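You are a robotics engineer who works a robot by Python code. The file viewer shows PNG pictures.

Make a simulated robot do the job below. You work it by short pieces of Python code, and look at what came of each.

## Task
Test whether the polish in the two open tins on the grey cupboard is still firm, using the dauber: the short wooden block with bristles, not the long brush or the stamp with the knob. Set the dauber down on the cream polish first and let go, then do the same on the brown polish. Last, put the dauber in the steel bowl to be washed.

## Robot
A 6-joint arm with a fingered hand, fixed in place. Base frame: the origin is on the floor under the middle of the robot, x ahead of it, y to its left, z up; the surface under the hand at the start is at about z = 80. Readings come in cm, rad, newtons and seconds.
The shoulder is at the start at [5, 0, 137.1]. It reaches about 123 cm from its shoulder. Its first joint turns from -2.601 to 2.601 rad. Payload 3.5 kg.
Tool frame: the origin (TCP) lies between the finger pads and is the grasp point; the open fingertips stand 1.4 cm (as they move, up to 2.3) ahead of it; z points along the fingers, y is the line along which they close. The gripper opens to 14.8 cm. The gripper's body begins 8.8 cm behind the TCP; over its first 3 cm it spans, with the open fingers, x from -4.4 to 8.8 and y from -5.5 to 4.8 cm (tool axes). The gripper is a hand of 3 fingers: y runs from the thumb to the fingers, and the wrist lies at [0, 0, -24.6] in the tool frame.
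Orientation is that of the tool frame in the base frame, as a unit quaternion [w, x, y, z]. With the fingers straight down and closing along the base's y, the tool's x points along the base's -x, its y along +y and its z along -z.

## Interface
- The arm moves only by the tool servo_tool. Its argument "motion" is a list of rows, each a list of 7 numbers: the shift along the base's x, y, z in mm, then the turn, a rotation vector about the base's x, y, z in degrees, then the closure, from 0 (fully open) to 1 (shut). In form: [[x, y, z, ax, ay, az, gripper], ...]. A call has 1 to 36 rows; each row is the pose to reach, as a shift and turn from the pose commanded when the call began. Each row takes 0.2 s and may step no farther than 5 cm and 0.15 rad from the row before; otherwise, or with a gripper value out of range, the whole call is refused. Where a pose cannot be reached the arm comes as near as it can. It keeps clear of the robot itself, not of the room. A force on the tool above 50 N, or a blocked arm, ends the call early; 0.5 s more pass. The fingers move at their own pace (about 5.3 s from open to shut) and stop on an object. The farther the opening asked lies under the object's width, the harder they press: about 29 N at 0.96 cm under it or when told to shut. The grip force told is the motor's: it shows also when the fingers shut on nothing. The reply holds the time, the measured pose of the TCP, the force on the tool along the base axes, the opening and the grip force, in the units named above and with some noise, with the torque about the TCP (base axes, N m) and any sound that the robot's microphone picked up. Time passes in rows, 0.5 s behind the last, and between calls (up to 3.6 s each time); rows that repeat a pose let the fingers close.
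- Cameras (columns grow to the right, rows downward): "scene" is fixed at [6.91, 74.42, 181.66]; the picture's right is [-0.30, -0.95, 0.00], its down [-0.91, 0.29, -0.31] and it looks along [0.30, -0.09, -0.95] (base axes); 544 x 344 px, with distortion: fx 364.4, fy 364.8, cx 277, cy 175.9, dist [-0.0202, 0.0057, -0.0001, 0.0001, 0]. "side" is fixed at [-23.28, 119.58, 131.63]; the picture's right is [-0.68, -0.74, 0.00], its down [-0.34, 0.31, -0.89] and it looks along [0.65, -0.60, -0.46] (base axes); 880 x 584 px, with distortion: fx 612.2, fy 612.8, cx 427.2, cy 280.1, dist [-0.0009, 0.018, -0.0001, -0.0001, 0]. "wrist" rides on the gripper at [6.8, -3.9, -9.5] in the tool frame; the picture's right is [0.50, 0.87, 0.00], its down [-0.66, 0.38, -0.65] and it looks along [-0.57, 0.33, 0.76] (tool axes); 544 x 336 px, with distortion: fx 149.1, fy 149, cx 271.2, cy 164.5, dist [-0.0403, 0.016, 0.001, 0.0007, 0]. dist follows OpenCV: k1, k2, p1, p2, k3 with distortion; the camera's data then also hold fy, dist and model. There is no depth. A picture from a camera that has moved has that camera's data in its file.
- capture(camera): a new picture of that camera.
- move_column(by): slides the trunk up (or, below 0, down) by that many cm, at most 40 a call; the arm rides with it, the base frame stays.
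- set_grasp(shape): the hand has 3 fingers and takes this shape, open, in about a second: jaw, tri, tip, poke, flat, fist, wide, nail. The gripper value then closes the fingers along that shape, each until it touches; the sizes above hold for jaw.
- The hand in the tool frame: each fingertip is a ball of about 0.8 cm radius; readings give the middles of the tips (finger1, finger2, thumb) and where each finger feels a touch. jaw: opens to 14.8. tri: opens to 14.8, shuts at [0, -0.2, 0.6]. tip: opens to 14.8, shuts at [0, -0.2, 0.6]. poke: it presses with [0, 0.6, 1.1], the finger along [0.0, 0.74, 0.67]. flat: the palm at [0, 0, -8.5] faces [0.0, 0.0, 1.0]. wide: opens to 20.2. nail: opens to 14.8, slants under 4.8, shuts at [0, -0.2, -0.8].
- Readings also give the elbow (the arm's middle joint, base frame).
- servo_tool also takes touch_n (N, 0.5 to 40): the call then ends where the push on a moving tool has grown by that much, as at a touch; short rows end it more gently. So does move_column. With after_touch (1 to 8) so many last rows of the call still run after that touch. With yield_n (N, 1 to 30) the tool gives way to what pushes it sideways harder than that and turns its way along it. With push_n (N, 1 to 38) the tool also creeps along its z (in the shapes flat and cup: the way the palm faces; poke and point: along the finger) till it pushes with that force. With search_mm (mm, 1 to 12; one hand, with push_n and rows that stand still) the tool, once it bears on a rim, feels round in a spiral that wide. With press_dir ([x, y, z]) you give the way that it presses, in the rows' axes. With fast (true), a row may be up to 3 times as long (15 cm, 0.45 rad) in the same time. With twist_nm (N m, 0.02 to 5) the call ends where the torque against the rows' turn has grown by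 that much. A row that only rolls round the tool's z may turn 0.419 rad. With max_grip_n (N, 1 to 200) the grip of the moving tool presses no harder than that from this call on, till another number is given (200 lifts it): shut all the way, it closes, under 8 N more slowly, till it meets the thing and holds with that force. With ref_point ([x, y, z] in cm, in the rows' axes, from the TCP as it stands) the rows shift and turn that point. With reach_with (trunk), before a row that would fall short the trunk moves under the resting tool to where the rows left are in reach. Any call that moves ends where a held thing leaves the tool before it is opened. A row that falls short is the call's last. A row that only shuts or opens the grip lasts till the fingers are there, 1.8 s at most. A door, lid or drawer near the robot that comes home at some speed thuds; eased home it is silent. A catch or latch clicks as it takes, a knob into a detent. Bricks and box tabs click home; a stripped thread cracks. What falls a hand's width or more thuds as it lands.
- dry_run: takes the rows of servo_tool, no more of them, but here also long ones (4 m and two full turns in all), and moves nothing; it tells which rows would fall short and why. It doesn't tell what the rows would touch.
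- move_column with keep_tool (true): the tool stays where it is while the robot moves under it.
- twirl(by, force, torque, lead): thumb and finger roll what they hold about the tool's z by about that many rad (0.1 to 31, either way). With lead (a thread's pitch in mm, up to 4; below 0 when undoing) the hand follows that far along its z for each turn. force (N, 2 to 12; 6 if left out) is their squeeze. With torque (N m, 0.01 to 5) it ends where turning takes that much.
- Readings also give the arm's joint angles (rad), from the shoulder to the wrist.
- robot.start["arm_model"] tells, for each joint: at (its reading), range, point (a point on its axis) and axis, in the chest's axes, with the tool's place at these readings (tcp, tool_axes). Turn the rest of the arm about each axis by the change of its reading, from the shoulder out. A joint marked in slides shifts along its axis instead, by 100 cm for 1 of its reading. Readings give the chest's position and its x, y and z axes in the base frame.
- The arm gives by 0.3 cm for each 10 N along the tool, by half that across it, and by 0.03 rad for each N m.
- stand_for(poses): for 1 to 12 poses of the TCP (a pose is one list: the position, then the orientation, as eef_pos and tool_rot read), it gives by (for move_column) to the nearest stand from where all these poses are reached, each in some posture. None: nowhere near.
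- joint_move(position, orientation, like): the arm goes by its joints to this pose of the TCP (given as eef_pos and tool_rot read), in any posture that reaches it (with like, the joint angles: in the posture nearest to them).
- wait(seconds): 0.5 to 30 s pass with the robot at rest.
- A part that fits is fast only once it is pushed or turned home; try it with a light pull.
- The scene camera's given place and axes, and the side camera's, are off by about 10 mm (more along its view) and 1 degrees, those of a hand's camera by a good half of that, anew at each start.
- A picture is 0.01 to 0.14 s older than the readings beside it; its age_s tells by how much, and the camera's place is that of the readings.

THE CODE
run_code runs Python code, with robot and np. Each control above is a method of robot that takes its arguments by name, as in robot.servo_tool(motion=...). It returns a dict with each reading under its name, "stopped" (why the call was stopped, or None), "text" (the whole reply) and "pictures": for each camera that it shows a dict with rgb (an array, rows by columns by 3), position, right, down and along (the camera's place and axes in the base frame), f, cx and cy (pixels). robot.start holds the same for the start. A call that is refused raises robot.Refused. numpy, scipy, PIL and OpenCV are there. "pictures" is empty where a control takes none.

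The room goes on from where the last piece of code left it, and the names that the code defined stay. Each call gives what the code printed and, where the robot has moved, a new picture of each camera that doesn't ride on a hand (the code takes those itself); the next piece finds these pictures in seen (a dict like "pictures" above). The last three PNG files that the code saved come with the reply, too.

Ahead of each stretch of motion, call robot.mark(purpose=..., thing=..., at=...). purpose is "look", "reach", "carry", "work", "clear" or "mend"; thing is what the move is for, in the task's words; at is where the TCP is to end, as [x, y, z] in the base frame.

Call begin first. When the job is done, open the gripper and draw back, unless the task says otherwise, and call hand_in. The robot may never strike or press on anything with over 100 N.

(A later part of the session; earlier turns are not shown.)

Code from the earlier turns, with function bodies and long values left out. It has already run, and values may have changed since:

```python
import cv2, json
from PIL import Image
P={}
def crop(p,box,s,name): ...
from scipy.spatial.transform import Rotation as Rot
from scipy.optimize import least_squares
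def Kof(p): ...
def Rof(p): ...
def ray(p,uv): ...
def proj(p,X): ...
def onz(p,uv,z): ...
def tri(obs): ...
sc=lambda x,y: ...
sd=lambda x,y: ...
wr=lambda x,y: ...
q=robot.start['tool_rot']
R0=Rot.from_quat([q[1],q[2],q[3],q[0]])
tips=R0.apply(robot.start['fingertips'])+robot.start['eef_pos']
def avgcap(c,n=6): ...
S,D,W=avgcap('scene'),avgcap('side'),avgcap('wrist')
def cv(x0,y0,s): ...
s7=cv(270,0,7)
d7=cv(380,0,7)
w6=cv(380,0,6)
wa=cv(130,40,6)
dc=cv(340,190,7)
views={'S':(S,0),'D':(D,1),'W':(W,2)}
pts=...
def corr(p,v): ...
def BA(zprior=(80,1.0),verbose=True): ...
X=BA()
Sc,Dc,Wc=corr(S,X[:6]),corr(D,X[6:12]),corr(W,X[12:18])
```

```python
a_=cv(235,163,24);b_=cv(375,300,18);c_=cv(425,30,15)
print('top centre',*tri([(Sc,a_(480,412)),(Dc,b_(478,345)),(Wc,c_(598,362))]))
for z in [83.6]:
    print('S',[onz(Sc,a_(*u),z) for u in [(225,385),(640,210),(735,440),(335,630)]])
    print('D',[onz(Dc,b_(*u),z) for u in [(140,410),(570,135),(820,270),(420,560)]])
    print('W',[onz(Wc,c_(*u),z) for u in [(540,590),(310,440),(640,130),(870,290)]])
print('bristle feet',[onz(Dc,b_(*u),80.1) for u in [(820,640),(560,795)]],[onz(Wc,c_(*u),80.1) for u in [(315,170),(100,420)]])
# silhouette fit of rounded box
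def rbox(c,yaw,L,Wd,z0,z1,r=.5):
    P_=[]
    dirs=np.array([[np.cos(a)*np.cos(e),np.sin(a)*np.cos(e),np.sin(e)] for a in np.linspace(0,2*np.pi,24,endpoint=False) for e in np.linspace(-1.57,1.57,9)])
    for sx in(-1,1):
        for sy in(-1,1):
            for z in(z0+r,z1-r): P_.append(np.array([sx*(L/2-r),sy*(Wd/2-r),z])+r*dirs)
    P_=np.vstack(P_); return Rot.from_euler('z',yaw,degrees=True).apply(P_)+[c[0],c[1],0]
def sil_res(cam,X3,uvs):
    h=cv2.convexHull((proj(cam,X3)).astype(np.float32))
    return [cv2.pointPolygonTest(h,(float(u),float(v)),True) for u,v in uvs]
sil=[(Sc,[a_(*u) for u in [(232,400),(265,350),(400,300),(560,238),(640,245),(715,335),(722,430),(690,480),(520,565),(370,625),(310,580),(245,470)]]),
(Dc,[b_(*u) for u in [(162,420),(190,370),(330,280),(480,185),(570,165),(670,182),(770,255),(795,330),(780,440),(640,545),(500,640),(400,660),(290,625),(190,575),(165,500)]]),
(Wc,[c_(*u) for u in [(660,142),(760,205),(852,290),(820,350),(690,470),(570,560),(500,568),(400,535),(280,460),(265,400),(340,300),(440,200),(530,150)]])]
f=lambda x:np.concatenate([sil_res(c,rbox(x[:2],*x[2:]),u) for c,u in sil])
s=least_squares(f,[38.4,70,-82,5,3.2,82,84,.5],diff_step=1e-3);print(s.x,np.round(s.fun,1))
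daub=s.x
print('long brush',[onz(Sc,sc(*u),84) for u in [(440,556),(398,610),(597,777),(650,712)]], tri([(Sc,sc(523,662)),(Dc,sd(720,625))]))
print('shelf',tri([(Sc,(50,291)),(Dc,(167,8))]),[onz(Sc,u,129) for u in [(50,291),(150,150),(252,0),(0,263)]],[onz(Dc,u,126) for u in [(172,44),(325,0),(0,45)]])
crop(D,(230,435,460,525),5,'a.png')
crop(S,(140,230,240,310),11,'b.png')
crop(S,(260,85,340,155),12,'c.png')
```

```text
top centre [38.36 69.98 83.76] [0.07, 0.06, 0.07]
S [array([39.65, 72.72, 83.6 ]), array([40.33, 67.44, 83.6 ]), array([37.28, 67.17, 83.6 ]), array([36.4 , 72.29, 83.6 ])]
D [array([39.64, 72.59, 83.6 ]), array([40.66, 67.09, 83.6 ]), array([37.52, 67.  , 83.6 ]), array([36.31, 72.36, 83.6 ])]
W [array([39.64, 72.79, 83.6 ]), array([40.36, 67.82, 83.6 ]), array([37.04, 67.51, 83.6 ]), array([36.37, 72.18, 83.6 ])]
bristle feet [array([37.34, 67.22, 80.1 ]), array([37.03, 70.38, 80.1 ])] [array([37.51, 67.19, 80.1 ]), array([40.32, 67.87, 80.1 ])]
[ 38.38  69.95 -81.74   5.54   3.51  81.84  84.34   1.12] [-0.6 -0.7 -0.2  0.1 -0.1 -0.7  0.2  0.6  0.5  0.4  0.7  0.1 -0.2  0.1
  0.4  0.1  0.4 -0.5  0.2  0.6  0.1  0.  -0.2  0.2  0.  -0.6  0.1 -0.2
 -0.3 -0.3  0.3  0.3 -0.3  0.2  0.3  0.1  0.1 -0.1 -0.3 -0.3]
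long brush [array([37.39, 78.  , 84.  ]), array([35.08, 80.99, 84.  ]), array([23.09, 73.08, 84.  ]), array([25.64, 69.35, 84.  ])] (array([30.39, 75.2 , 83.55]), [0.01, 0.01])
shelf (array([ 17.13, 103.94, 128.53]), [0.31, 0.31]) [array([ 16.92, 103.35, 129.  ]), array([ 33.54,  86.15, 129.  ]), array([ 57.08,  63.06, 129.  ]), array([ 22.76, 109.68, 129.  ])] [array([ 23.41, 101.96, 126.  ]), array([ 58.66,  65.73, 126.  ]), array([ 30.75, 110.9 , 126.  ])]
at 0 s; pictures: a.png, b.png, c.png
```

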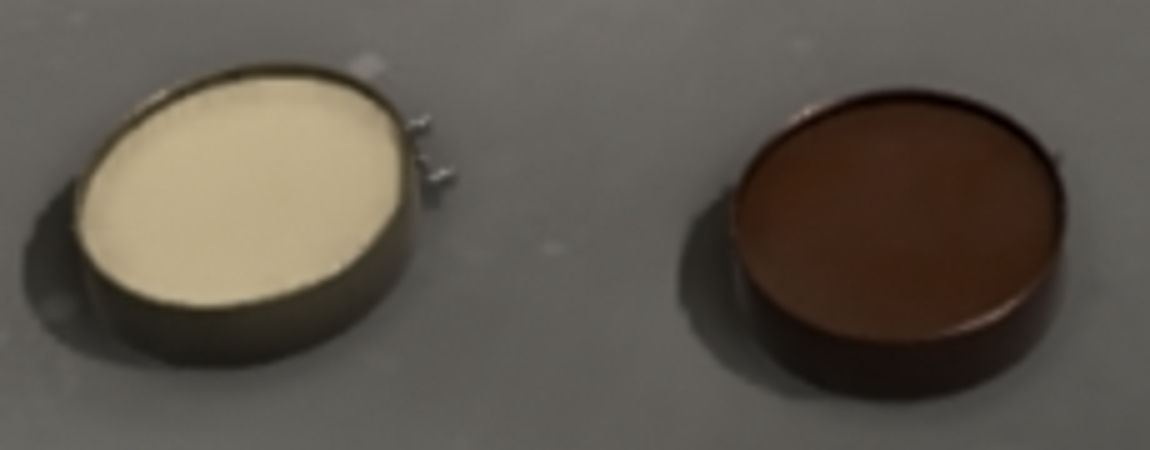

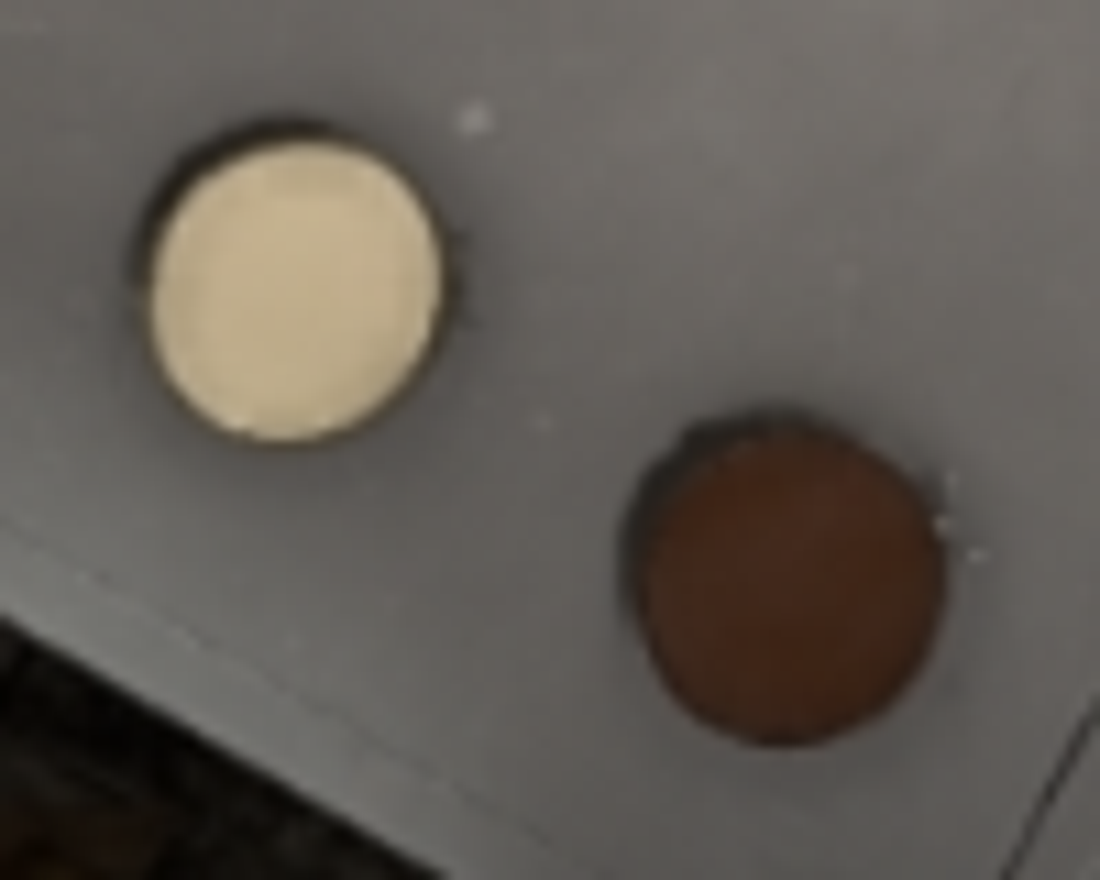

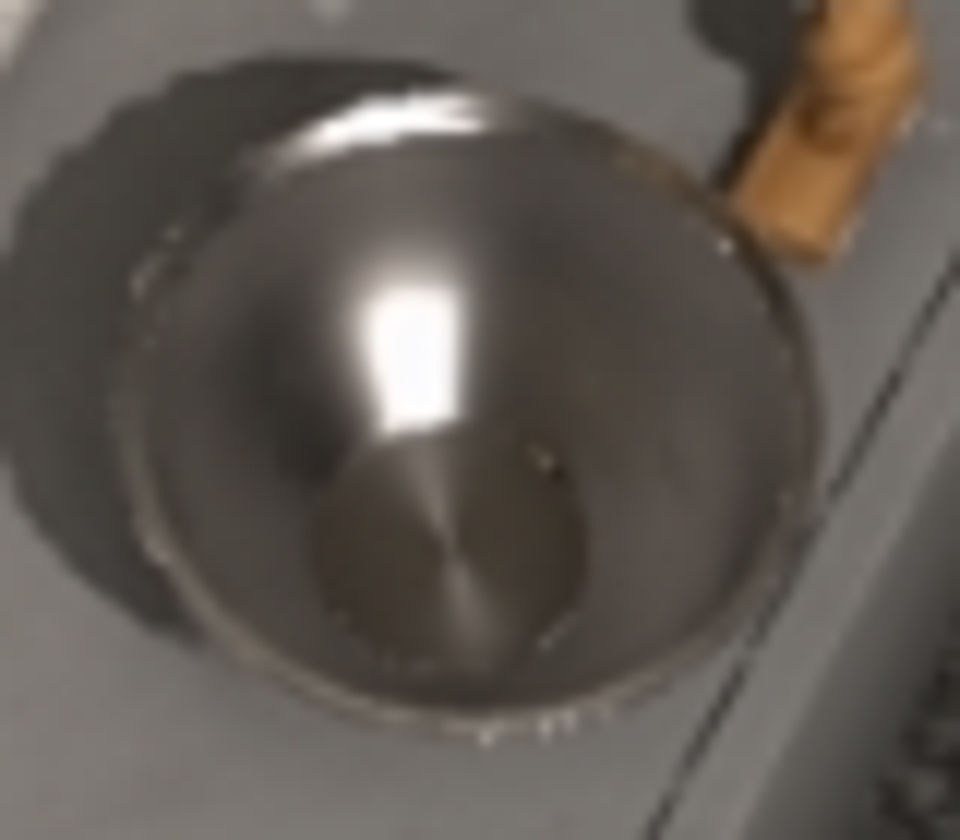

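```python
def circfit(obs,x0):
    def f(x): return np.array([np.linalg.norm(onz(c,u,x[2])[:2]-x[:2])-x[3] for c,us in obs for u in us])
    s=least_squares(f,x0); return s.x,np.std(s.fun)
a_=cv(230,435,5);b_=cv(140,230,11);c_=cv(260,85,12)
cream,e=circfit([(Dc,[a_(*u) for u in [(75,215),(110,135),(190,76),(280,62),(370,90),(411,160),(385,235),(300,292),(210,310),(120,288)]]),(Sc,[b_(*u) for u in [(142,300),(185,180),(305,130),(410,175),(450,275),(405,395),(280,450),(180,405)]])],[25,98,82,4]);print('cream',cream,e)
brown,e=circfit([(Dc,[a_(*u) for u in [(731,220),(775,135),(900,87),(1020,125),(1067,210),(1020,300),(900,343),(780,308)]]),(Sc,[b_(*u) for u in [(634,585),(680,470),(790,423),(900,470),(947,580),(900,695),(785,748),(675,700)]])],[15,88,82,4]);print('brown',brown,e)
bowl,e=circfit([(Dc,[dc(*u) for u in [(287,335),(370,250),(620,200),(860,245),(957,335),(880,425),(620,478),(380,430)]]),(Sc,[c_(*u) for u in [(112,410),(200,200),(450,90),(700,180),(827,420),(730,640),(480,735),(220,640)]]),(Wc,[wr(*u) for u in [(645,170),(675,85),(780,23),(834,80),(705,229)]])],[50,53,88,9]);print('bowl',bowl,e)
print('bowl bottom',tri([(Sc,c_(450,552)),(Wc,wr(700,133))]),onz(Sc,c_(310,550),80.4),onz(Sc,c_(590,550),80.4))
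o,d=ray(Dc,(172,44));t=(17.1-o[0])/d[0];print('shelf under',o+d*t)
def quat(yaw):
    r=Rot.from_euler('z',yaw,degrees=True)*Rot.from_quat([0,1,0,0]);q=r.as_quat();return [q[3],q[0],q[1],q[2]]
for yaw in [8.3,98.3,-81.7]:
    print(yaw,robot.stand_for(poses=[[38.4,70,83.5]+quat(yaw),[25.3,98.5,85]+quat(yaw),[15,88.5,85]+quat(yaw),[50.8,53,84]+quat(yaw)])['text'])
    print(robot.dry_run(motion=[[-236,315,-200,0,0,yaw,.5],[-236,315,-290,0,0,yaw,.5],[-367,600,-270,0,0,yaw,.5]])['text'])
```

```text
cream [25.31 98.38 81.96  3.7 ] 0.11127505100374036
brown [15.03 88.5  82.02  3.67] 0.07117603703085361
bowl [51.02 53.05 87.93  8.46] 0.09939973542749664
bowl bottom (array([50.9 , 53.  , 80.11]), [0.05, 0.05]) [51.89 56.48 80.4 ] [49.85 49.65 80.4 ]
shelf under [ 17.1  104.34 126.72]
8.3 by: None
would fall short: row 1, 2, 3 (row 1: the arm can't take that pose from this posture; short by 43.9 cm and 0.14 rad; no clear posture reaches the last pose from here; with reach_with the robot looks for a place from which the rows are in reach)
fingertips at the last pose, as now bent (base frame): [[17.7, 101.6, 85.0], [31.7, 103.6, 85.0], [26.5, 90.4, 85.0]]
98.3 by: None
would fall short: row 1, 2, 3 (row 1: the arm can't take that pose from this posture; short by 43.9 cm and 1.71 rad; no clear posture reaches the last pose from here; with reach_with the robot looks for a place from which the rows are in reach)
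fingertips at the last pose, as now bent (base frame): [[22.3, 90.9, 85.0], [20.2, 105.0, 85.0], [33.4, 99.7, 85.0]]
-81.7 by: None
would fall short: row 1, 2, 3 (row 1: the arm can't take that pose from this posture; short by 43.9 cm and 1.431 rad; no clear posture reaches the last pose from here; with reach_with the robot looks for a place from which the rows are in reach)
fingertips at the last pose, as now bent (base frame): [[28.3, 106.2, 85.0], [30.4, 92.1, 85.0], [17.2, 97.4, 85.0]]
at 0 s; pictures: scene, side
```

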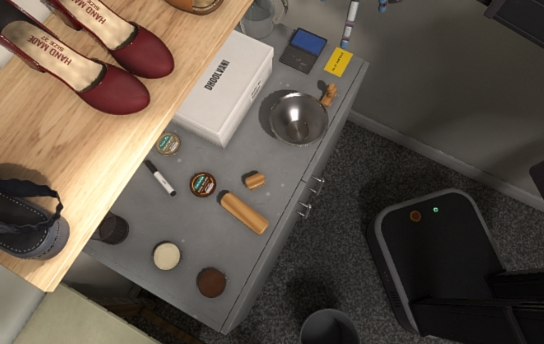

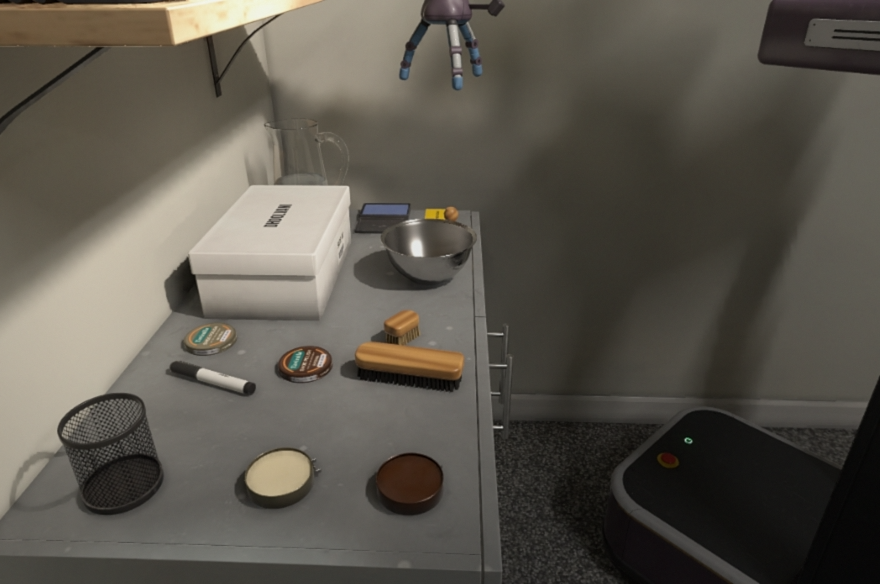

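```python
for m in [[0,0,-10],[0,0,-30],[0,0,-50],[0,0,-80],[0,0,-120],[0,0,-200],[0,0,30],[0,0,60],[-236,315,0],[-367,590,0],[-367,599,0]]:
    print(m,robot.dry_run(motion=[m+[0,0,0,0]])['text'].split('\n')[0])
for p in [[38.4,70,83.5],[25.3,98.4,85],[25.2,97.8,85],[25.1,97.2,85],[25,96.5,85],[15,88.5,85],[51,53,84]]:
    print(p,robot.stand_for(poses=[p+quat(8.3)])['text'])
print(robot.stand_for(poses=[[38.4,70,83.5]+quat(8.3),[38.4,70,90.5]+quat(8.3)]))
print(robot.stand_for(poses=[[38.4,70,83.5]+quat(8.3),[38.4,70,95.5]+quat(8.3)]))
```

```text
[0, 0, -10] would fall short: row 1 (row 1: the arm can't take that pose from this posture; short by 1.0 cm and 0.0 rad; no clear posture reaches the last pose from here; with reach_with the robot looks for a place from which the rows are in reach)
[0, 0, -30] would fall short: row 1 (row 1: the arm can't take that pose from this posture; short by 3.0 cm and 0.0 rad; no clear posture reaches the last pose from here; with reach_with the robot looks for a place from which the rows are in reach)
[0, 0, -50] would fall short: row 1 (row 1: the arm can't take that pose from this posture; short by 5.0 cm and 0.0 rad; the last pose is in reach with the trunk moved by -5.0 cm; with reach_with the robot looks for a place from which the rows are in reach)
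[0, 0, -80] would fall short: row 1 (row 1: the arm can't take that pose from this posture; short by 8.0 cm and 0.0 rad; no clear posture reaches the last pose from here; with reach_with the robot looks for a place from which the rows are in reach)
[0, 0, -120] would fall short: row 1 (row 1: the arm can't take that pose from this posture; short by 12.0 cm and 0.0 rad; no clear posture reaches the last pose from here; with reach_with the robot looks for a place from which the rows are in reach)
[0, 0, -200] would fall short: row 1 (row 1: the arm can't take that pose from this posture; short by 20.0 cm and 0.0 rad; the last pose is in reach with the trunk moved by -20.0 cm; with reach_with the robot looks for a place from which the rows are in reach)
[0, 0, 30] would fall short: row 1 (row 1: the arm can't take that pose from this posture; short by 3.0 cm and 0.0 rad; no clear posture reaches the last pose from here; with reach_with the robot looks for a place from which the rows are in reach)
[0, 0, 60] would fall short: row 1 (row 1: the arm can't take that pose from this posture; short by 6.0 cm and 0.0 rad; no clear posture reaches the last pose from here; with reach_with the robot looks for a place from which the rows are in reach)
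[-236, 315, 0] every row is in reach
[-367, 590, 0] every row is in reach
[-367, 599, 0] would fall short: row 1 (row 1: joint 2, 3 at its end (1 is at the shoulder); short by 1.5 cm and 0.0 rad; no clear posture reaches the last pose from here; with reach_with the robot looks for a place from which the rows are in reach)
[38.4, 70, 83.5] by: None
[25.3, 98.4, 85] by: None
[25.2, 97.8, 85] by: None
[25.1, 97.2, 85] by: None
[25, 96.5, 85] by: None
[15, 88.5, 85] by: None
[51, 53, 84] by: None
{'stopped': None, 'text': 'by: None', 'by': None, 'pictures': {}}
{'stopped': None, 'text': 'by: None', 'by': None, 'pictures': {}}
at 0 s; pictures: scene, side
```

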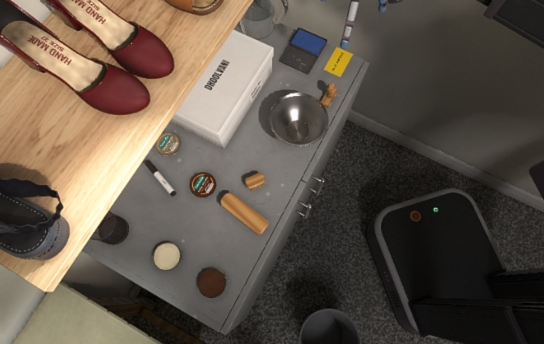

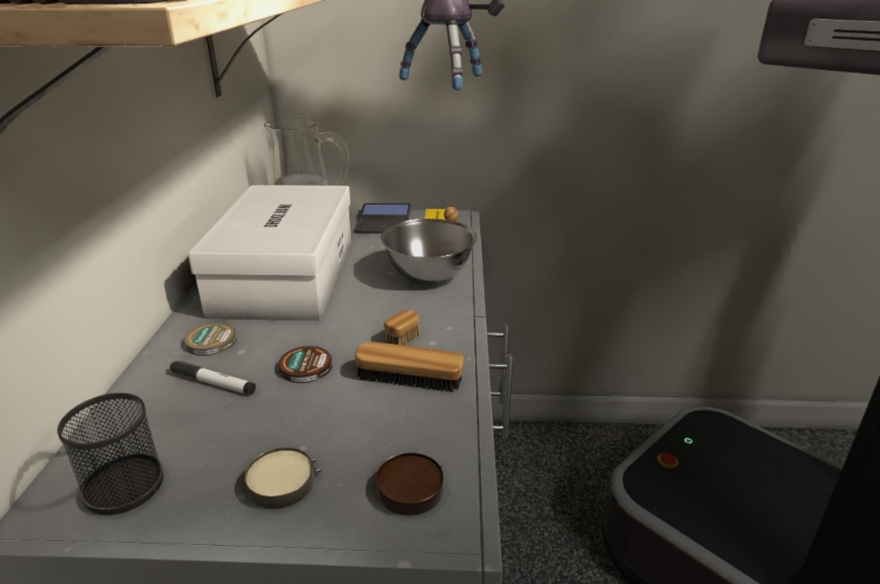

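```python
Rdown=Rot.from_quat([0,1,0,0])
cmd={'p':np.array([62.01,38.54,112.56]),'R':Rdown,'g':0.0}
def Rtool(yaw,tilt=2.5): return Rot.from_euler('z',yaw,degrees=True)*Rot.from_euler('x',tilt,degrees=True)*Rdown
def rows_to(xy,R=None,g=None,n=12,gn=None):
    R=cmd['R'] if R is None else R; g=cmd['g'] if g is None else g
    d=np.array(xy[:2])-cmd['p'][:2]; rv=(R*cmd['R'].inv()).as_rotvec()
    z0=cmd['R'].apply([0,0,24.56])[2]; rows=[]
    for i in range(1,n+1):
        t=i/n; s=t*t*(3-2*t)
        dz=(Rot.from_rotvec(rv*s)*cmd['R']).apply([0,0,24.56])[2]-z0
        rows.append([float(v) for v in [*(d*s*10),dz*10,*np.degrees(rv*s),cmd['g']+(g-cmd['g'])*min(1,i/(gn or n))]])
    return rows,R,g
def go(xy,R=None,g=None,n=12,gn=None,**kw):
    global last
    rows,R,g=rows_to(xy,R,g,n,gn)
    last=robot.servo_tool(motion=rows,**kw)
    cmd['p']=cmd['p']+np.array(rows[-1][:3])/10;cmd['R']=R;cmd['g']=g
    print(last['text']);return last
def col(z,**kw):
    global last
    last=robot.move_column(by=float(z-cmd['p'][2]),**kw)
    cmd['p'][2]=last['eef_pos'][2] if last['stopped'] else z
    print(last['text']);return last
def Rq(r):
    q=r['tool_rot'];return Rot.from_quat([q[1],q[2],q[3],q[0]])
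def tipsof(r): return Rq(r).apply(r['fingertips'])+r['eef_pos']
RG=Rtool(8.3); print(RG.as_matrix().T)
ax=np.array([np.cos(np.radians(98.3)),np.sin(np.radians(98.3))])
gp=np.array([38.38,69.95])-0.6*ax
dr=robot.dry_run(motion=rows_to(gp,RG,.53,16,14)[0]);print(dr['text'])
print(robot.dry_run(motion=rows_to(cream[:2]-0.3*ax,RG,.53,16,14)[0])['text'])
if 'every row' in dr['text']:
    robot.mark(purpose='reach',thing='dauber',at=[float(gp[0]),float(gp[1]),84.0])
    r=col(93.5)
    if not r['stopped']:
        go(gp,RG,.53,16,14)
W1=avgcap('wrist');crop(W1,(0,0,544,336),2,'a.png')
```

```text
[[-0.99 -0.14  0.  ]
 [-0.14  0.99  0.04]
 [-0.01  0.04 -1.  ]]
every row is in reach
fingertips at the last pose, as now bent (base frame): [[30.8, 72.4, 112.2], [44.9, 74.5, 112.2], [39.6, 61.3, 111.6]]
every row is in reach
fingertips at the last pose, as now bent (base frame): [[17.7, 101.2, 112.2], [31.8, 103.2, 112.2], [26.5, 90.0, 111.6]]
time_s: 2.5
eef_pos: [62.01, 38.77, 93.48]
tool_rot: [-0.001, -0.001, 1.0, -0.001]
force: [-0.2, -0.2, -0.1]
torque: [-0.02, 0.05, 0.03]
width: 14.81
grip_force: 0.0
shape: jaw
fingertips: [[7.14, 4.18, 0.59], [-7.11, 4.05, 0.66], [-0.02, -8.17, 0.6]]
joint angles: [-0.595, 0.0, 0.122, 0.127, 0.0, -1.571, -0.976]
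elbow: [53.74, 32.97, 118.38]
trunk travel left (down, up): [-69.6, 27.4]
chest position: [-0.11, 0.05, 118.09]
chest axes: [[1.0, 0.0, 0.0], [0.0, 1.0, -0.0002], [0.0, 0.0002, 1.0]]
time_s: 6.1
eef_pos: [38.35, 69.35, 93.59]
tool_rot: [-0.001, -0.074, 0.997, 0.02]
force: [-0.5, -0.7, 0.1]
torque: [-0.01, -0.01, -0.01]
width: 6.94
grip_force: 0.1
shape: jaw
fingertips: [[3.73, 2.08, 0.67], [-3.72, 2.05, 0.58], [0.01, -4.25, 0.61]]
joint angles: [-1.115, 0.0, 0.159, 0.164, 0.021, -1.536, -0.604]
elbow: [34.16, 59.34, 117.86]
joints allow a turn about the tool's z of: [3.491, -2.269]
trunk travel left (down, up): [-69.6, 27.4]
chest position: [-0.12, 0.05, 118.13]
chest axes: [[1.0, 0.0, 0.0001], [0.0, 1.0, -0.0002], [-0.0001, 0.0002, 1.0]]
at 6 s; pictures: scene, side, a.png
```

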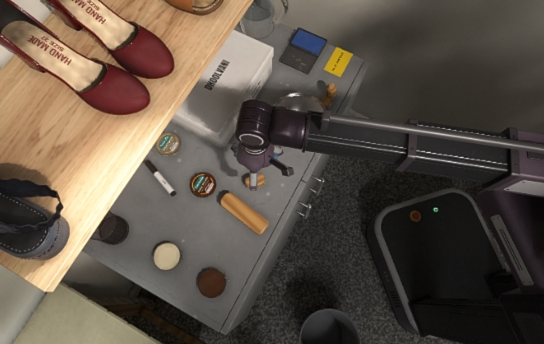

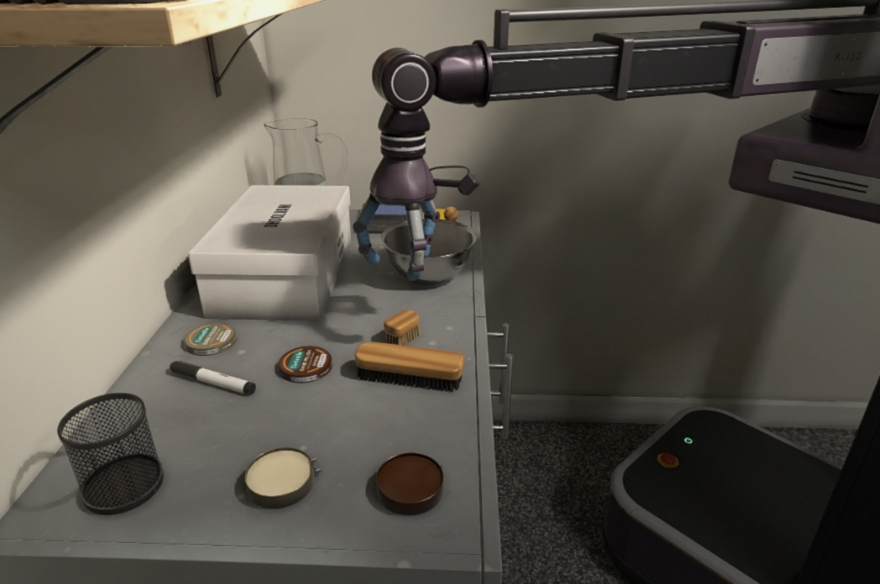

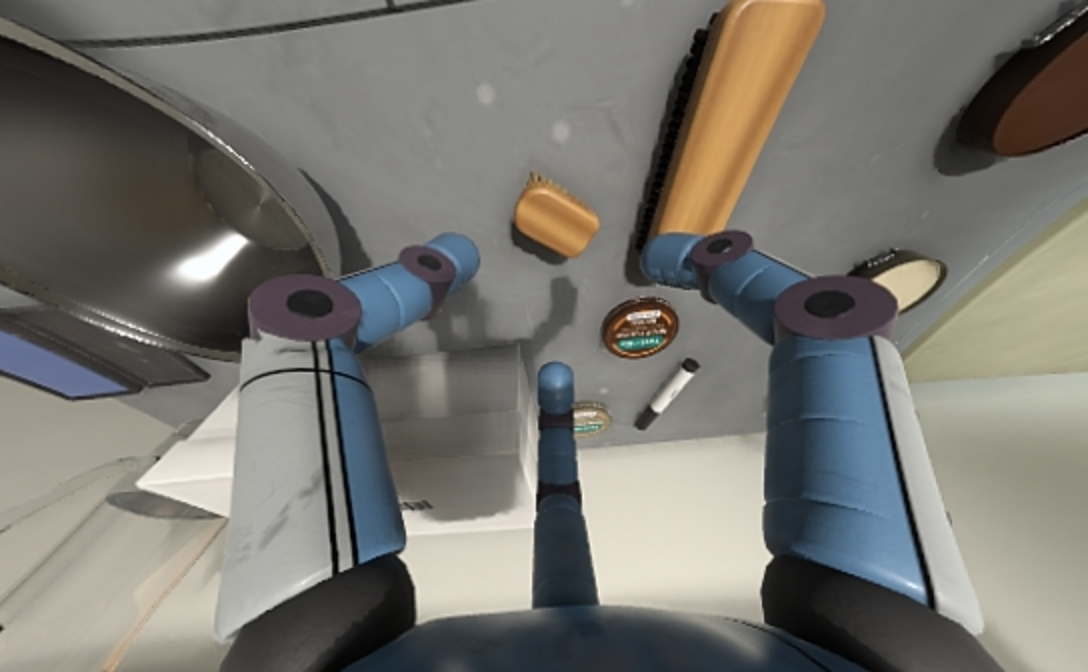

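```python
S1,D1=avgcap('scene'),avgcap('side')
r1=last
from PIL import ImageDraw
def overlay(p,cam,box,s,name,hulls=(),pts3=(),lines=()):
    im=Image.fromarray(np.asarray(p['rgb']).astype(np.uint8)).crop(box)
    im=im.resize((im.width*s,im.height*s),Image.BICUBIC);d=ImageDraw.Draw(im)
    T=lambda uv:[((u+.5-box[0])*s,(v+.5-box[1])*s) for u,v in uv]
    for X3 in hulls:
        h=T(cv2.convexHull(proj(cam,X3).astype(np.float32))[:,0]);d.line(h+h[:1],fill=(0,255,0))
    for X3 in lines:
        h=T(proj(cam,X3));d.line(h+h[:1],fill=(0,255,255))
    if len(pts3):
        for u,v in T(proj(cam,pts3)): d.ellipse([u-3,v-3,u+3,v+3],fill=(255,0,0))
    im.save(name)
def ring(c): return np.array([[c[0]+c[3]*np.cos(a),c[1]+c[3]*np.sin(a),c[2]] for a in np.linspace(0,2*np.pi,48)])
W1c=corr(W1,X[12:18])
pp=np.vstack([tipsof(last),[[35.85,62.52,80.1],[34.5,67.34,80.1],[51.85,76.02,80.1]]])
overlay(W1,W1c,(200,30,380,210),6,'a.png',[rbox(daub[:2],*daub[2:])],pp)
overlay(D1,Dc,(340,190,460,360),6,'b.png',[rbox(daub[:2],*daub[2:])],pp)
overlay(W1,W1c,(400,0,544,170),6,'c.png',lines=[ring(cream),ring(brown)])
# top of wrist and of the rail
for uv in [(402,48),(500,10)]:
    o,d=ray(Dc,uv);n=np.array([np.sin(1.115),-np.cos(1.115),0]);t=((np.array([5,0,0])-o)@n)/(d@n);print(o+t*d)
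```

```text
[ 38.54  68.43 121.54]
[ 32.99  57.1  125.46]
at 6 s; pictures: a.png, b.png, c.png
```

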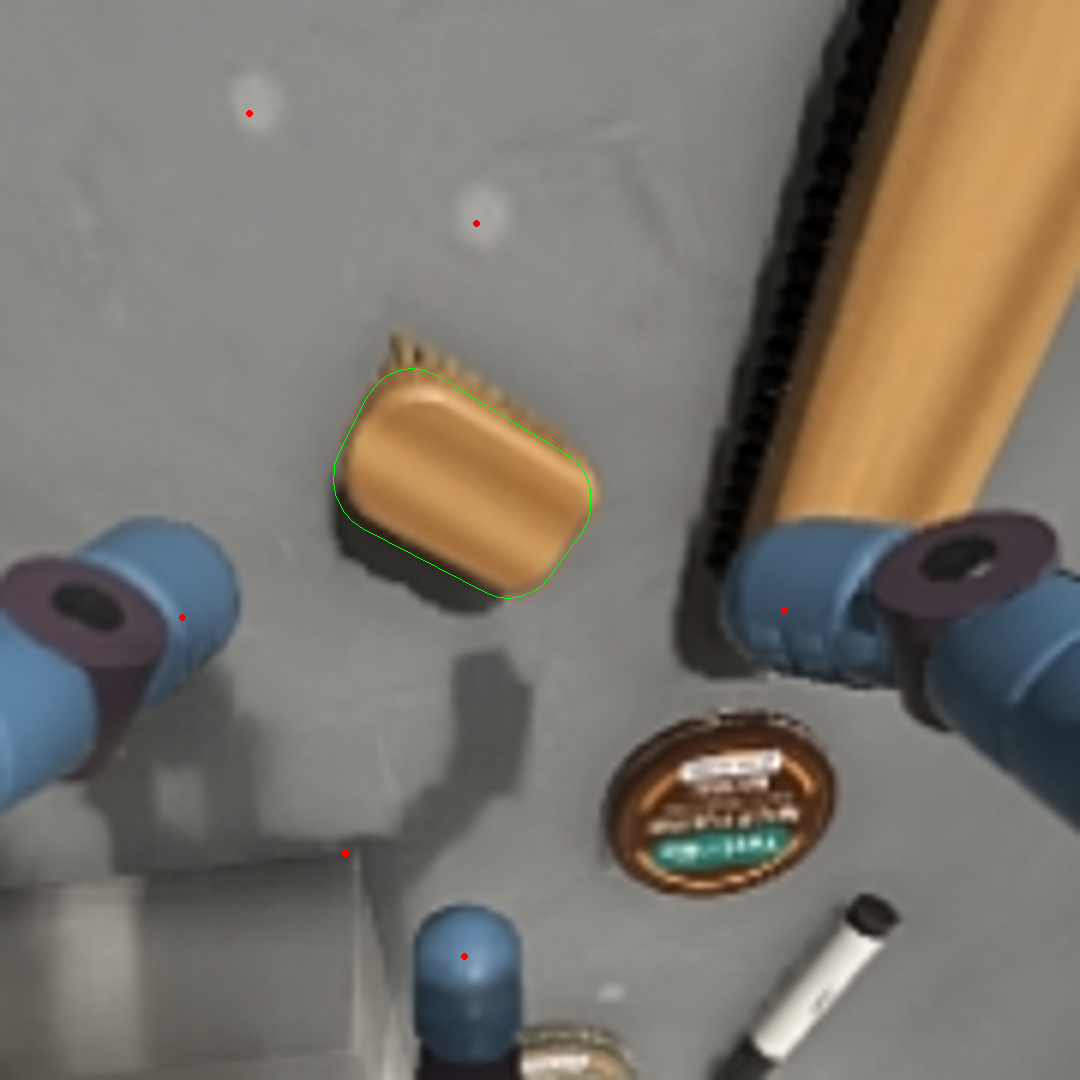

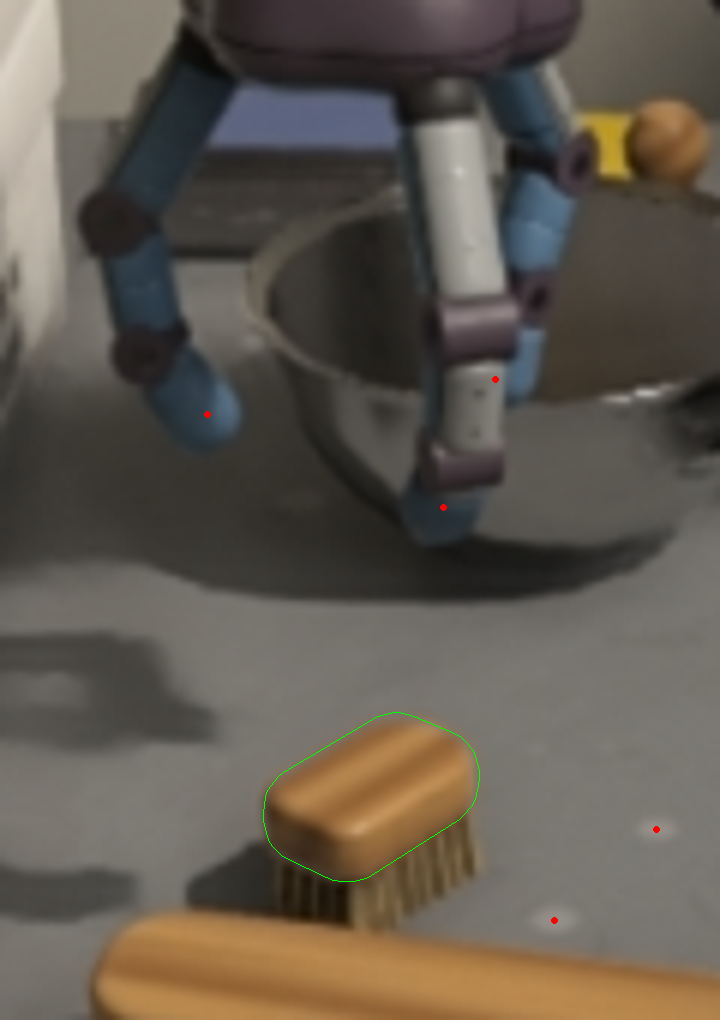

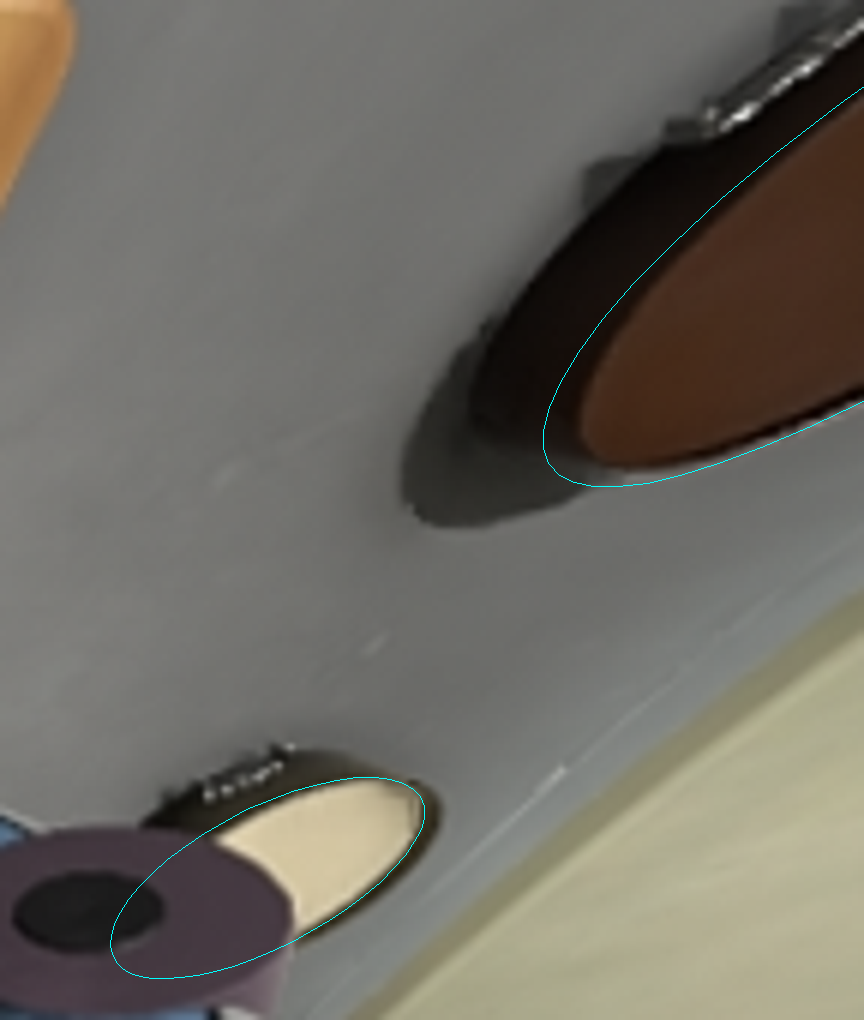

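```python
views['W1']=(W1,2)
a_=cv(200,30,6);b_=cv(340,190,6);c_=cv(400,0,6)
t1=tipsof(r1)
pts['spot1'][0].append(('W1',a_(256,102)));pts['spot2'][0].append(('W1',a_(483,214)));pts['boxb'][0].append(('W1',a_(358,851)));pts['spot3'][0].append(('W1',a_(611,992)))
pts['spot7']=([('S',cv(140,230,11)(543,421)),('D',cv(230,435,5)(552,248)),('W1',c_(375,645))],'plane')
pts['g1']=([('D',b_(438,514)),('W1',a_(790,592))],t1[0])
pts['g2']=([('D',b_(209,419)),('W1',a_(467,959))],t1[1])
pts['g3']=([('W1',a_(165,594))],t1[2])
pts['g1']=([('D',b_(438,514))],t1[0]); del pts['g3']
X=BA()
Sc,Dc,Wc,W1c=corr(S,X[:6]),corr(D,X[6:12]),corr(W,X[12:18]),corr(W1,X[12:18])
sil=[(Sc,sil[0][1]),(Dc,sil[1][1]),(Wc,sil[2][1]),(W1c,[a_(*u) for u in [(345,465),(360,420),(385,380),(420,366),(500,408),(575,450),(600,490),(585,540),(555,582),(520,597),(440,557),(365,515)]])]
f=lambda x:np.concatenate([sil_res(c,rbox(x[:2],*x[2:]),u) for c,u in sil])
s=least_squares(f,daub,diff_step=1e-3);print(s.x,np.round(s.fun,1));daub=s.x
print(onz(W1c,a_(472,490),83.9), gp, last['eef_pos'])
```

```text
spot1 [35.67 62.57 80.22] [[0.1, 0.1], [0.0, -0.1], [0.4, 0.1], [-0.2, 0.1]]
spot2 [34.32 67.35 80.23] [[0.0, -0.2], [0.2, -0.0], [0.1, 0.1], [0.0, 0.1]]
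spot3 [51.74 89.65 80.23] [[-0.1, 0.0], [-0.0, -0.3], [0.2, -0.2]]
spot4 [28.23 93.63 80.25] [[0.3, -0.1], [-0.1, 0.1]]
spot5 [67.01 51.08 80.23] [[0.4, -0.3], [0.4, 0.1]]
spot6 [68.36 53.07 80.21] [[0.0, 0.0], [0.4, 0.1], [0.1, -0.7]]
boxb [51.47 76.23 80.27] [[0.0, 0.4], [0.0, 0.9], [-0.7, 0.4]]
boxt [51.2  76.17 92.01] [[-0.2, -0.1], [0.1, 0.0]]
y1 [71.97 26.82 80.24] [[0.0, 0.1], [-0.0, 0.1]]
y2 [76.26 31.17 80.25] [[-0.3, 0.1], [-0.3, 0.1], [0.1, 0.2]]
y3 [69.1  38.21 80.24] [[0.2, -0.0], [0.1, 0.1]]
y4 [64.85 33.92 80.24] [[0.2, 0.1], [0.0, 0.1]]
corner [67.4  22.73 79.95] [[0.3, 0.3], [0.0, 0.2], [-0.1, -0.1]]
knob [58.57 40.27 86.75] [[-0.4, 0.0], [-0.2, -0.7], [-0.5, -0.2]]
cream [25.1  98.53 81.82] [[-0.2, -0.1], [0.1, 0.0]]
brown [14.77 88.49 82.05] [[0.2, 0.1], [-0.1, -0.0]]
blue1 [78.7  34.15 81.42] [[0.1, -0.1], [0.1, 0.2], [0.1, 0.1]]
blue2 [85.53 41.41 81.54] [[-0.5, 0.2], [-0.3, -0.2], [0.0, -0.2]]
f1 [ 54.88  42.66 111.97] [[-0.0, -0.0], [-0.2, 0.4]]
f2 [ 69.13  42.56 111.87] [[0.6, 0.1], [0.2, 0.1]]
th [ 62.07  30.33 111.97] [[-0.0, -0.3], [-0.2, 0.3]]
spot7 [20.47 93.7  80.29] [[-0.1, -0.1], [0.1, 0.3], [-0.3, -0.1]]
g1 [34.35 70.88 93.  ] [[0.2, -0.6]]
g2 [41.72 71.95 93.1 ] [[-0.7, -0.4], [-0.0, -0.4]]
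z 80.24140173182431 0.11846776884246822
[-0.   -0.84  0.  ] [ 0.33 -0.58  0.91]
[-0.13 -0.34  0.67] [ 0.54  0.67 -0.05]
[-0.72 -0.01  0.44] [ 0.12 -0.44 -0.13]
[ 38.19  70.03 -81.9    5.5    3.4   81.97  84.46   1.05] [-0.6 -0.8 -0.4 -0.1 -0.2 -0.8  0.1  0.5  0.4  0.3  0.7  0.1 -0.2  0.
  0.3 -0.   0.4 -0.6  0.1  0.4  0.1  0.  -0.3  0.5  0.2 -0.4  0.1 -0.4
 -0.5 -0.3  0.6  0.6 -0.1  0.2 -0.  -0.3 -0.2 -0.3 -0.5 -0.5  0.5 -0.1
  0.1  0.5  0.4 -0.2 -0.  -0.2 -0.5 -0.3  0.5  0.7]
[38.07 69.87 83.9 ] [38.47 69.36] [38.35, 69.35, 93.59]
at 6 s; pictures: none, as the robot has not moved
```

```python
robot.mark(purpose='reach',thing='dauber',at=[38.4,69.4,83.65])
r=col(83.65)
if not r['stopped'] and np.linalg.norm(r['force'])<3:
    go(cmd['p'][:2]+[-.07,.03],g=.8,n=9,gn=7,max_grip_n=8)
W2=avgcap('wrist');D2=avgcap('side');crop(W2,(180,70,380,230),5,'a.png');crop(D2,(340,250,460,390),7,'b.png')
```

```text
time_s: 7.8
eef_pos: [38.48, 69.3, 83.54]
tool_rot: [-0.002, -0.073, 0.997, 0.021]
force: [0.0, -0.6, 0.2]
torque: [-0.02, 0.01, 0.02]
width: 6.98
grip_force: 0.0
shape: jaw
fingertips: [[3.75, 2.14, 0.56], [-3.76, 2.19, 0.64], [0.01, -4.25, 0.61]]
joint angles: [-1.114, 0.0, 0.159, 0.162, 0.023, -1.536, -0.604]
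elbow: [34.32, 59.46, 108.39]
trunk travel left (down, up): [-59.7, 37.3]
chest position: [0.01, 0.1, 108.14]
chest axes: [[1.0, 0.0, 0.0001], [0.0, 1.0, -0.0001], [-0.0001, 0.0001, 1.0]]
time_s: 11.0
eef_pos: [38.47, 69.34, 83.54]
tool_rot: [-0.001, -0.073, 0.997, 0.021]
force: [-1.0, 0.5, 0.4]
torque: [0.01, -0.03, 0.0]
width: 3.86
grip_force: 8.2
shape: jaw
fingertips: [[2.38, 1.24, 0.58], [-2.26, 1.21, 0.52], [0.05, -2.49, 0.45]]
touch: [[1.64, 1.31, 0.53], [-1.64, 1.14, 0.52], [0.06, -1.89, 0.52]]
joint angles: [-1.114, 0.0, 0.159, 0.164, 0.023, -1.536, -0.604]
elbow: [34.32, 59.46, 108.39]
joints allow a turn about the tool's z of: [3.491, -2.269]
trunk travel left (down, up): [-59.7, 37.3]
chest position: [0.02, 0.11, 108.15]
chest axes: [[1.0, 0.0, 0.0], [0.0, 1.0, -0.0002], [0.0, 0.0002, 1.0]]
at 11 s; pictures: scene, side, a.png, b.png
```

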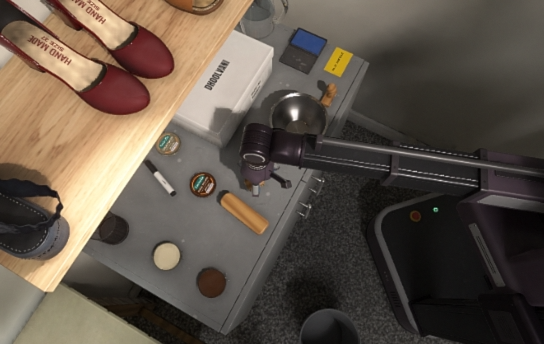

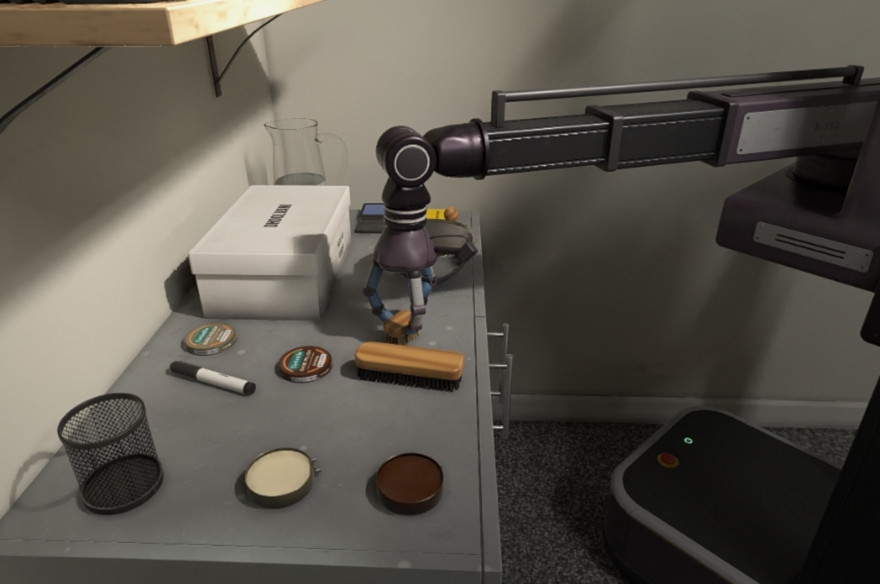

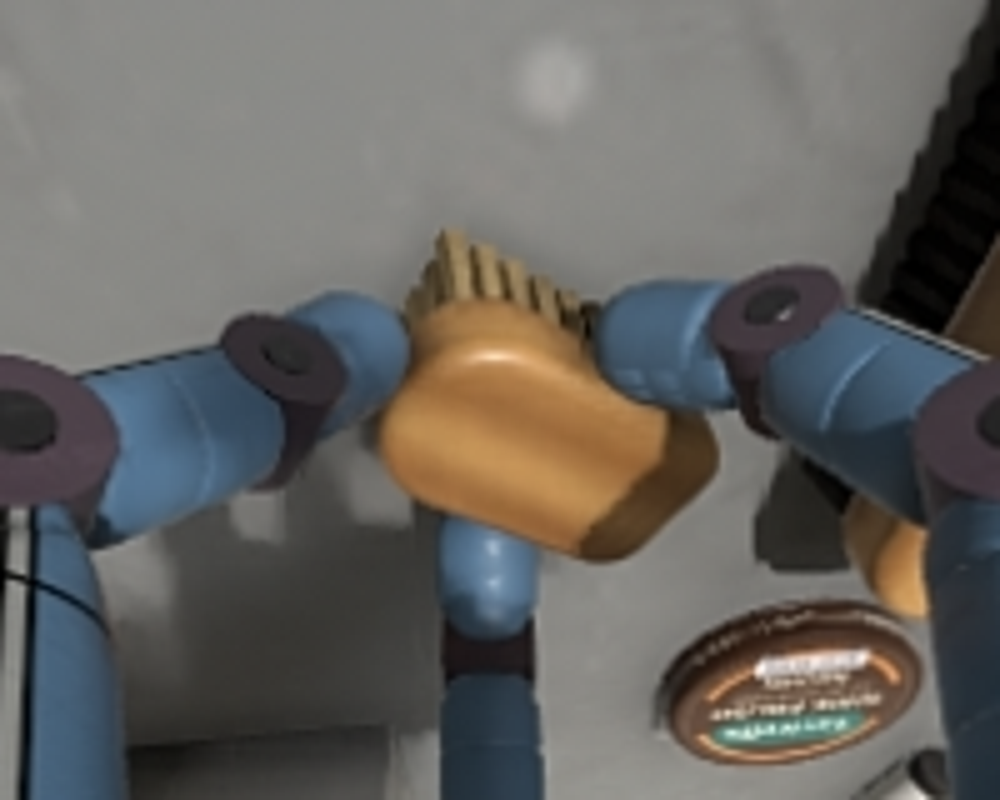

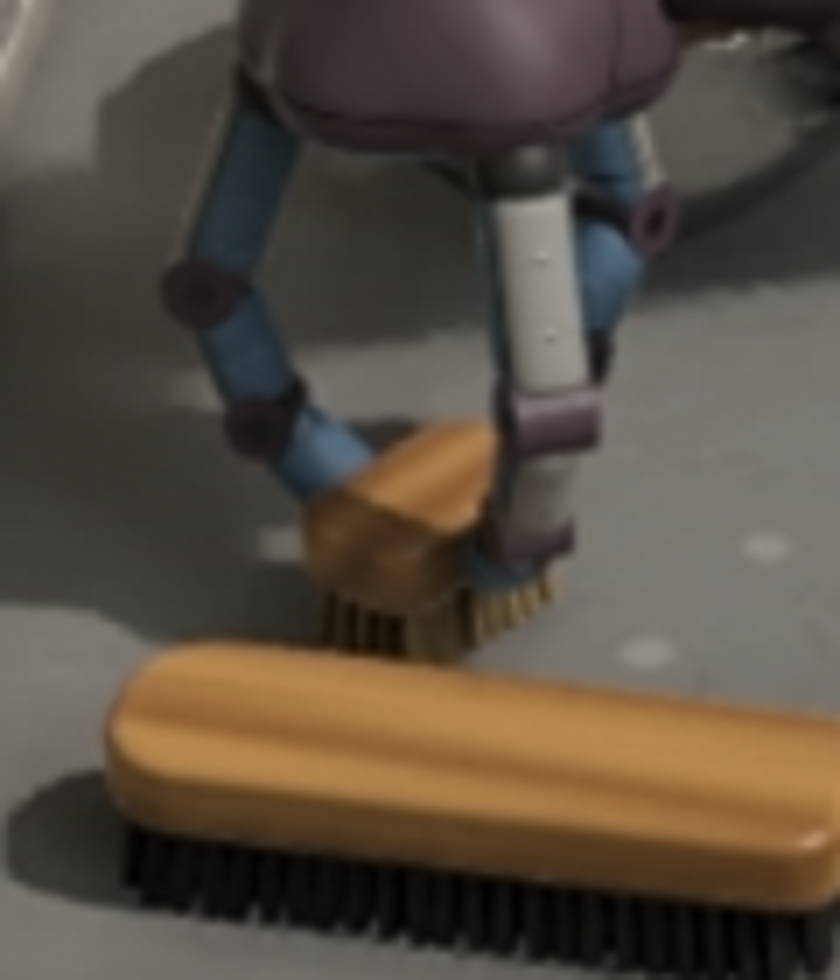

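```python
def fit_all():
    global cream,brown,bowl
    a_=cv(230,435,5);b_=cv(140,230,11);c_=cv(260,85,12)
    cream,e=circfit([(Dc,[a_(*u) for u in [(75,215),(110,135),(190,76),(280,62),(370,90),(411,160),(385,235),(300,292),(210,310),(120,288)]]),(Sc,[b_(*u) for u in [(142,300),(185,180),(305,130),(410,175),(450,275),(405,395),(280,450),(180,405)]])],[25,98,82,4]);print('cream',cream,e)
    brown,e=circfit([(Dc,[a_(*u) for u in [(731,220),(775,135),(900,87),(1020,125),(1067,210),(1020,300),(900,343),(780,308)]]),(Sc,[b_(*u) for u in [(634,585),(680,470),(790,423),(900,470),(947,580),(900,695),(785,748),(675,700)]])],[15,88,82,4]);print('brown',brown,e)
    bowl,e=circfit([(Dc,[dc(*u) for u in [(287,335),(370,250),(620,200),(860,245),(957,335),(880,425),(620,478),(380,430)]]),(Sc,[c_(*u) for u in [(112,410),(200,200),(450,90),(700,180),(827,420),(730,640),(480,735),(220,640)]]),(Wc,[wr(*u) for u in [(645,170),(675,85),(780,23),(834,80),(705,229)]])],[50,53,88,9]);print('bowl',bowl,e)
fit_all()
print('bracket',onz(Dc,(100,48),126.5),'cup',tri([(Sc,(104,229)),(Dc,(102,420))]))
r2=last
tc=cream[:2]-0.76*ax
print(tc,robot.dry_run(motion=rows_to(tc,n=14)[0])['text'])
robot.mark(purpose='carry',thing='dauber onto the cream polish',at=[float(tc[0]),float(tc[1]),85.2])
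col(90.5)
W3=avgcap('wrist');D3=avgcap('side');crop(W3,(180,70,380,230),5,'a.png');crop(D3,(340,220,460,360),7,'b.png')
```

```text
cream [25.06 98.43 82.15  3.7 ] 0.11150730218608661
brown [14.79 88.51 82.22  3.67] 0.07235220647428814
bowl [50.93 53.09 87.98  8.46] 0.09199582143715716
bracket [ 22.35 106.88 126.5 ] cup (array([ 35.09, 110.96,  90.  ]), [0.74, 0.74])
[25.17 97.68] every row is in reach
fingertips at the last pose, as now bent (base frame): [[22.7, 98.6, 83.2], [27.3, 99.3, 83.2], [25.6, 95.3, 83.1]]
time_s: 12.5
eef_pos: [38.32, 69.47, 90.41]
tool_rot: [-0.001, -0.073, 0.997, 0.021]
force: [-0.2, -0.8, 0.3]
torque: [0.03, 0.01, 0.03]
width: 3.83
grip_force: 8.2
shape: jaw
fingertips: [[2.23, 1.35, 0.6], [-2.21, 1.27, 0.5], [0.05, -2.39, 0.45]]
touch: [[1.72, 1.36, 0.5], [-1.71, 1.33, 0.48], [-0.02, -1.72, 0.48]]
joint angles: [-1.115, 0.0, 0.159, 0.164, 0.023, -1.536, -0.602]
elbow: [34.39, 59.34, 114.98]
trunk travel left (down, up): [-66.6, 30.4]
chest position: [0.02, 0.01, 115.06]
chest axes: [[1.0, 0.0, 0.0], [0.0, 1.0, -0.0001], [0.0, 0.0001, 1.0]]
at 12 s; pictures: scene, side, a.png, b.png
```

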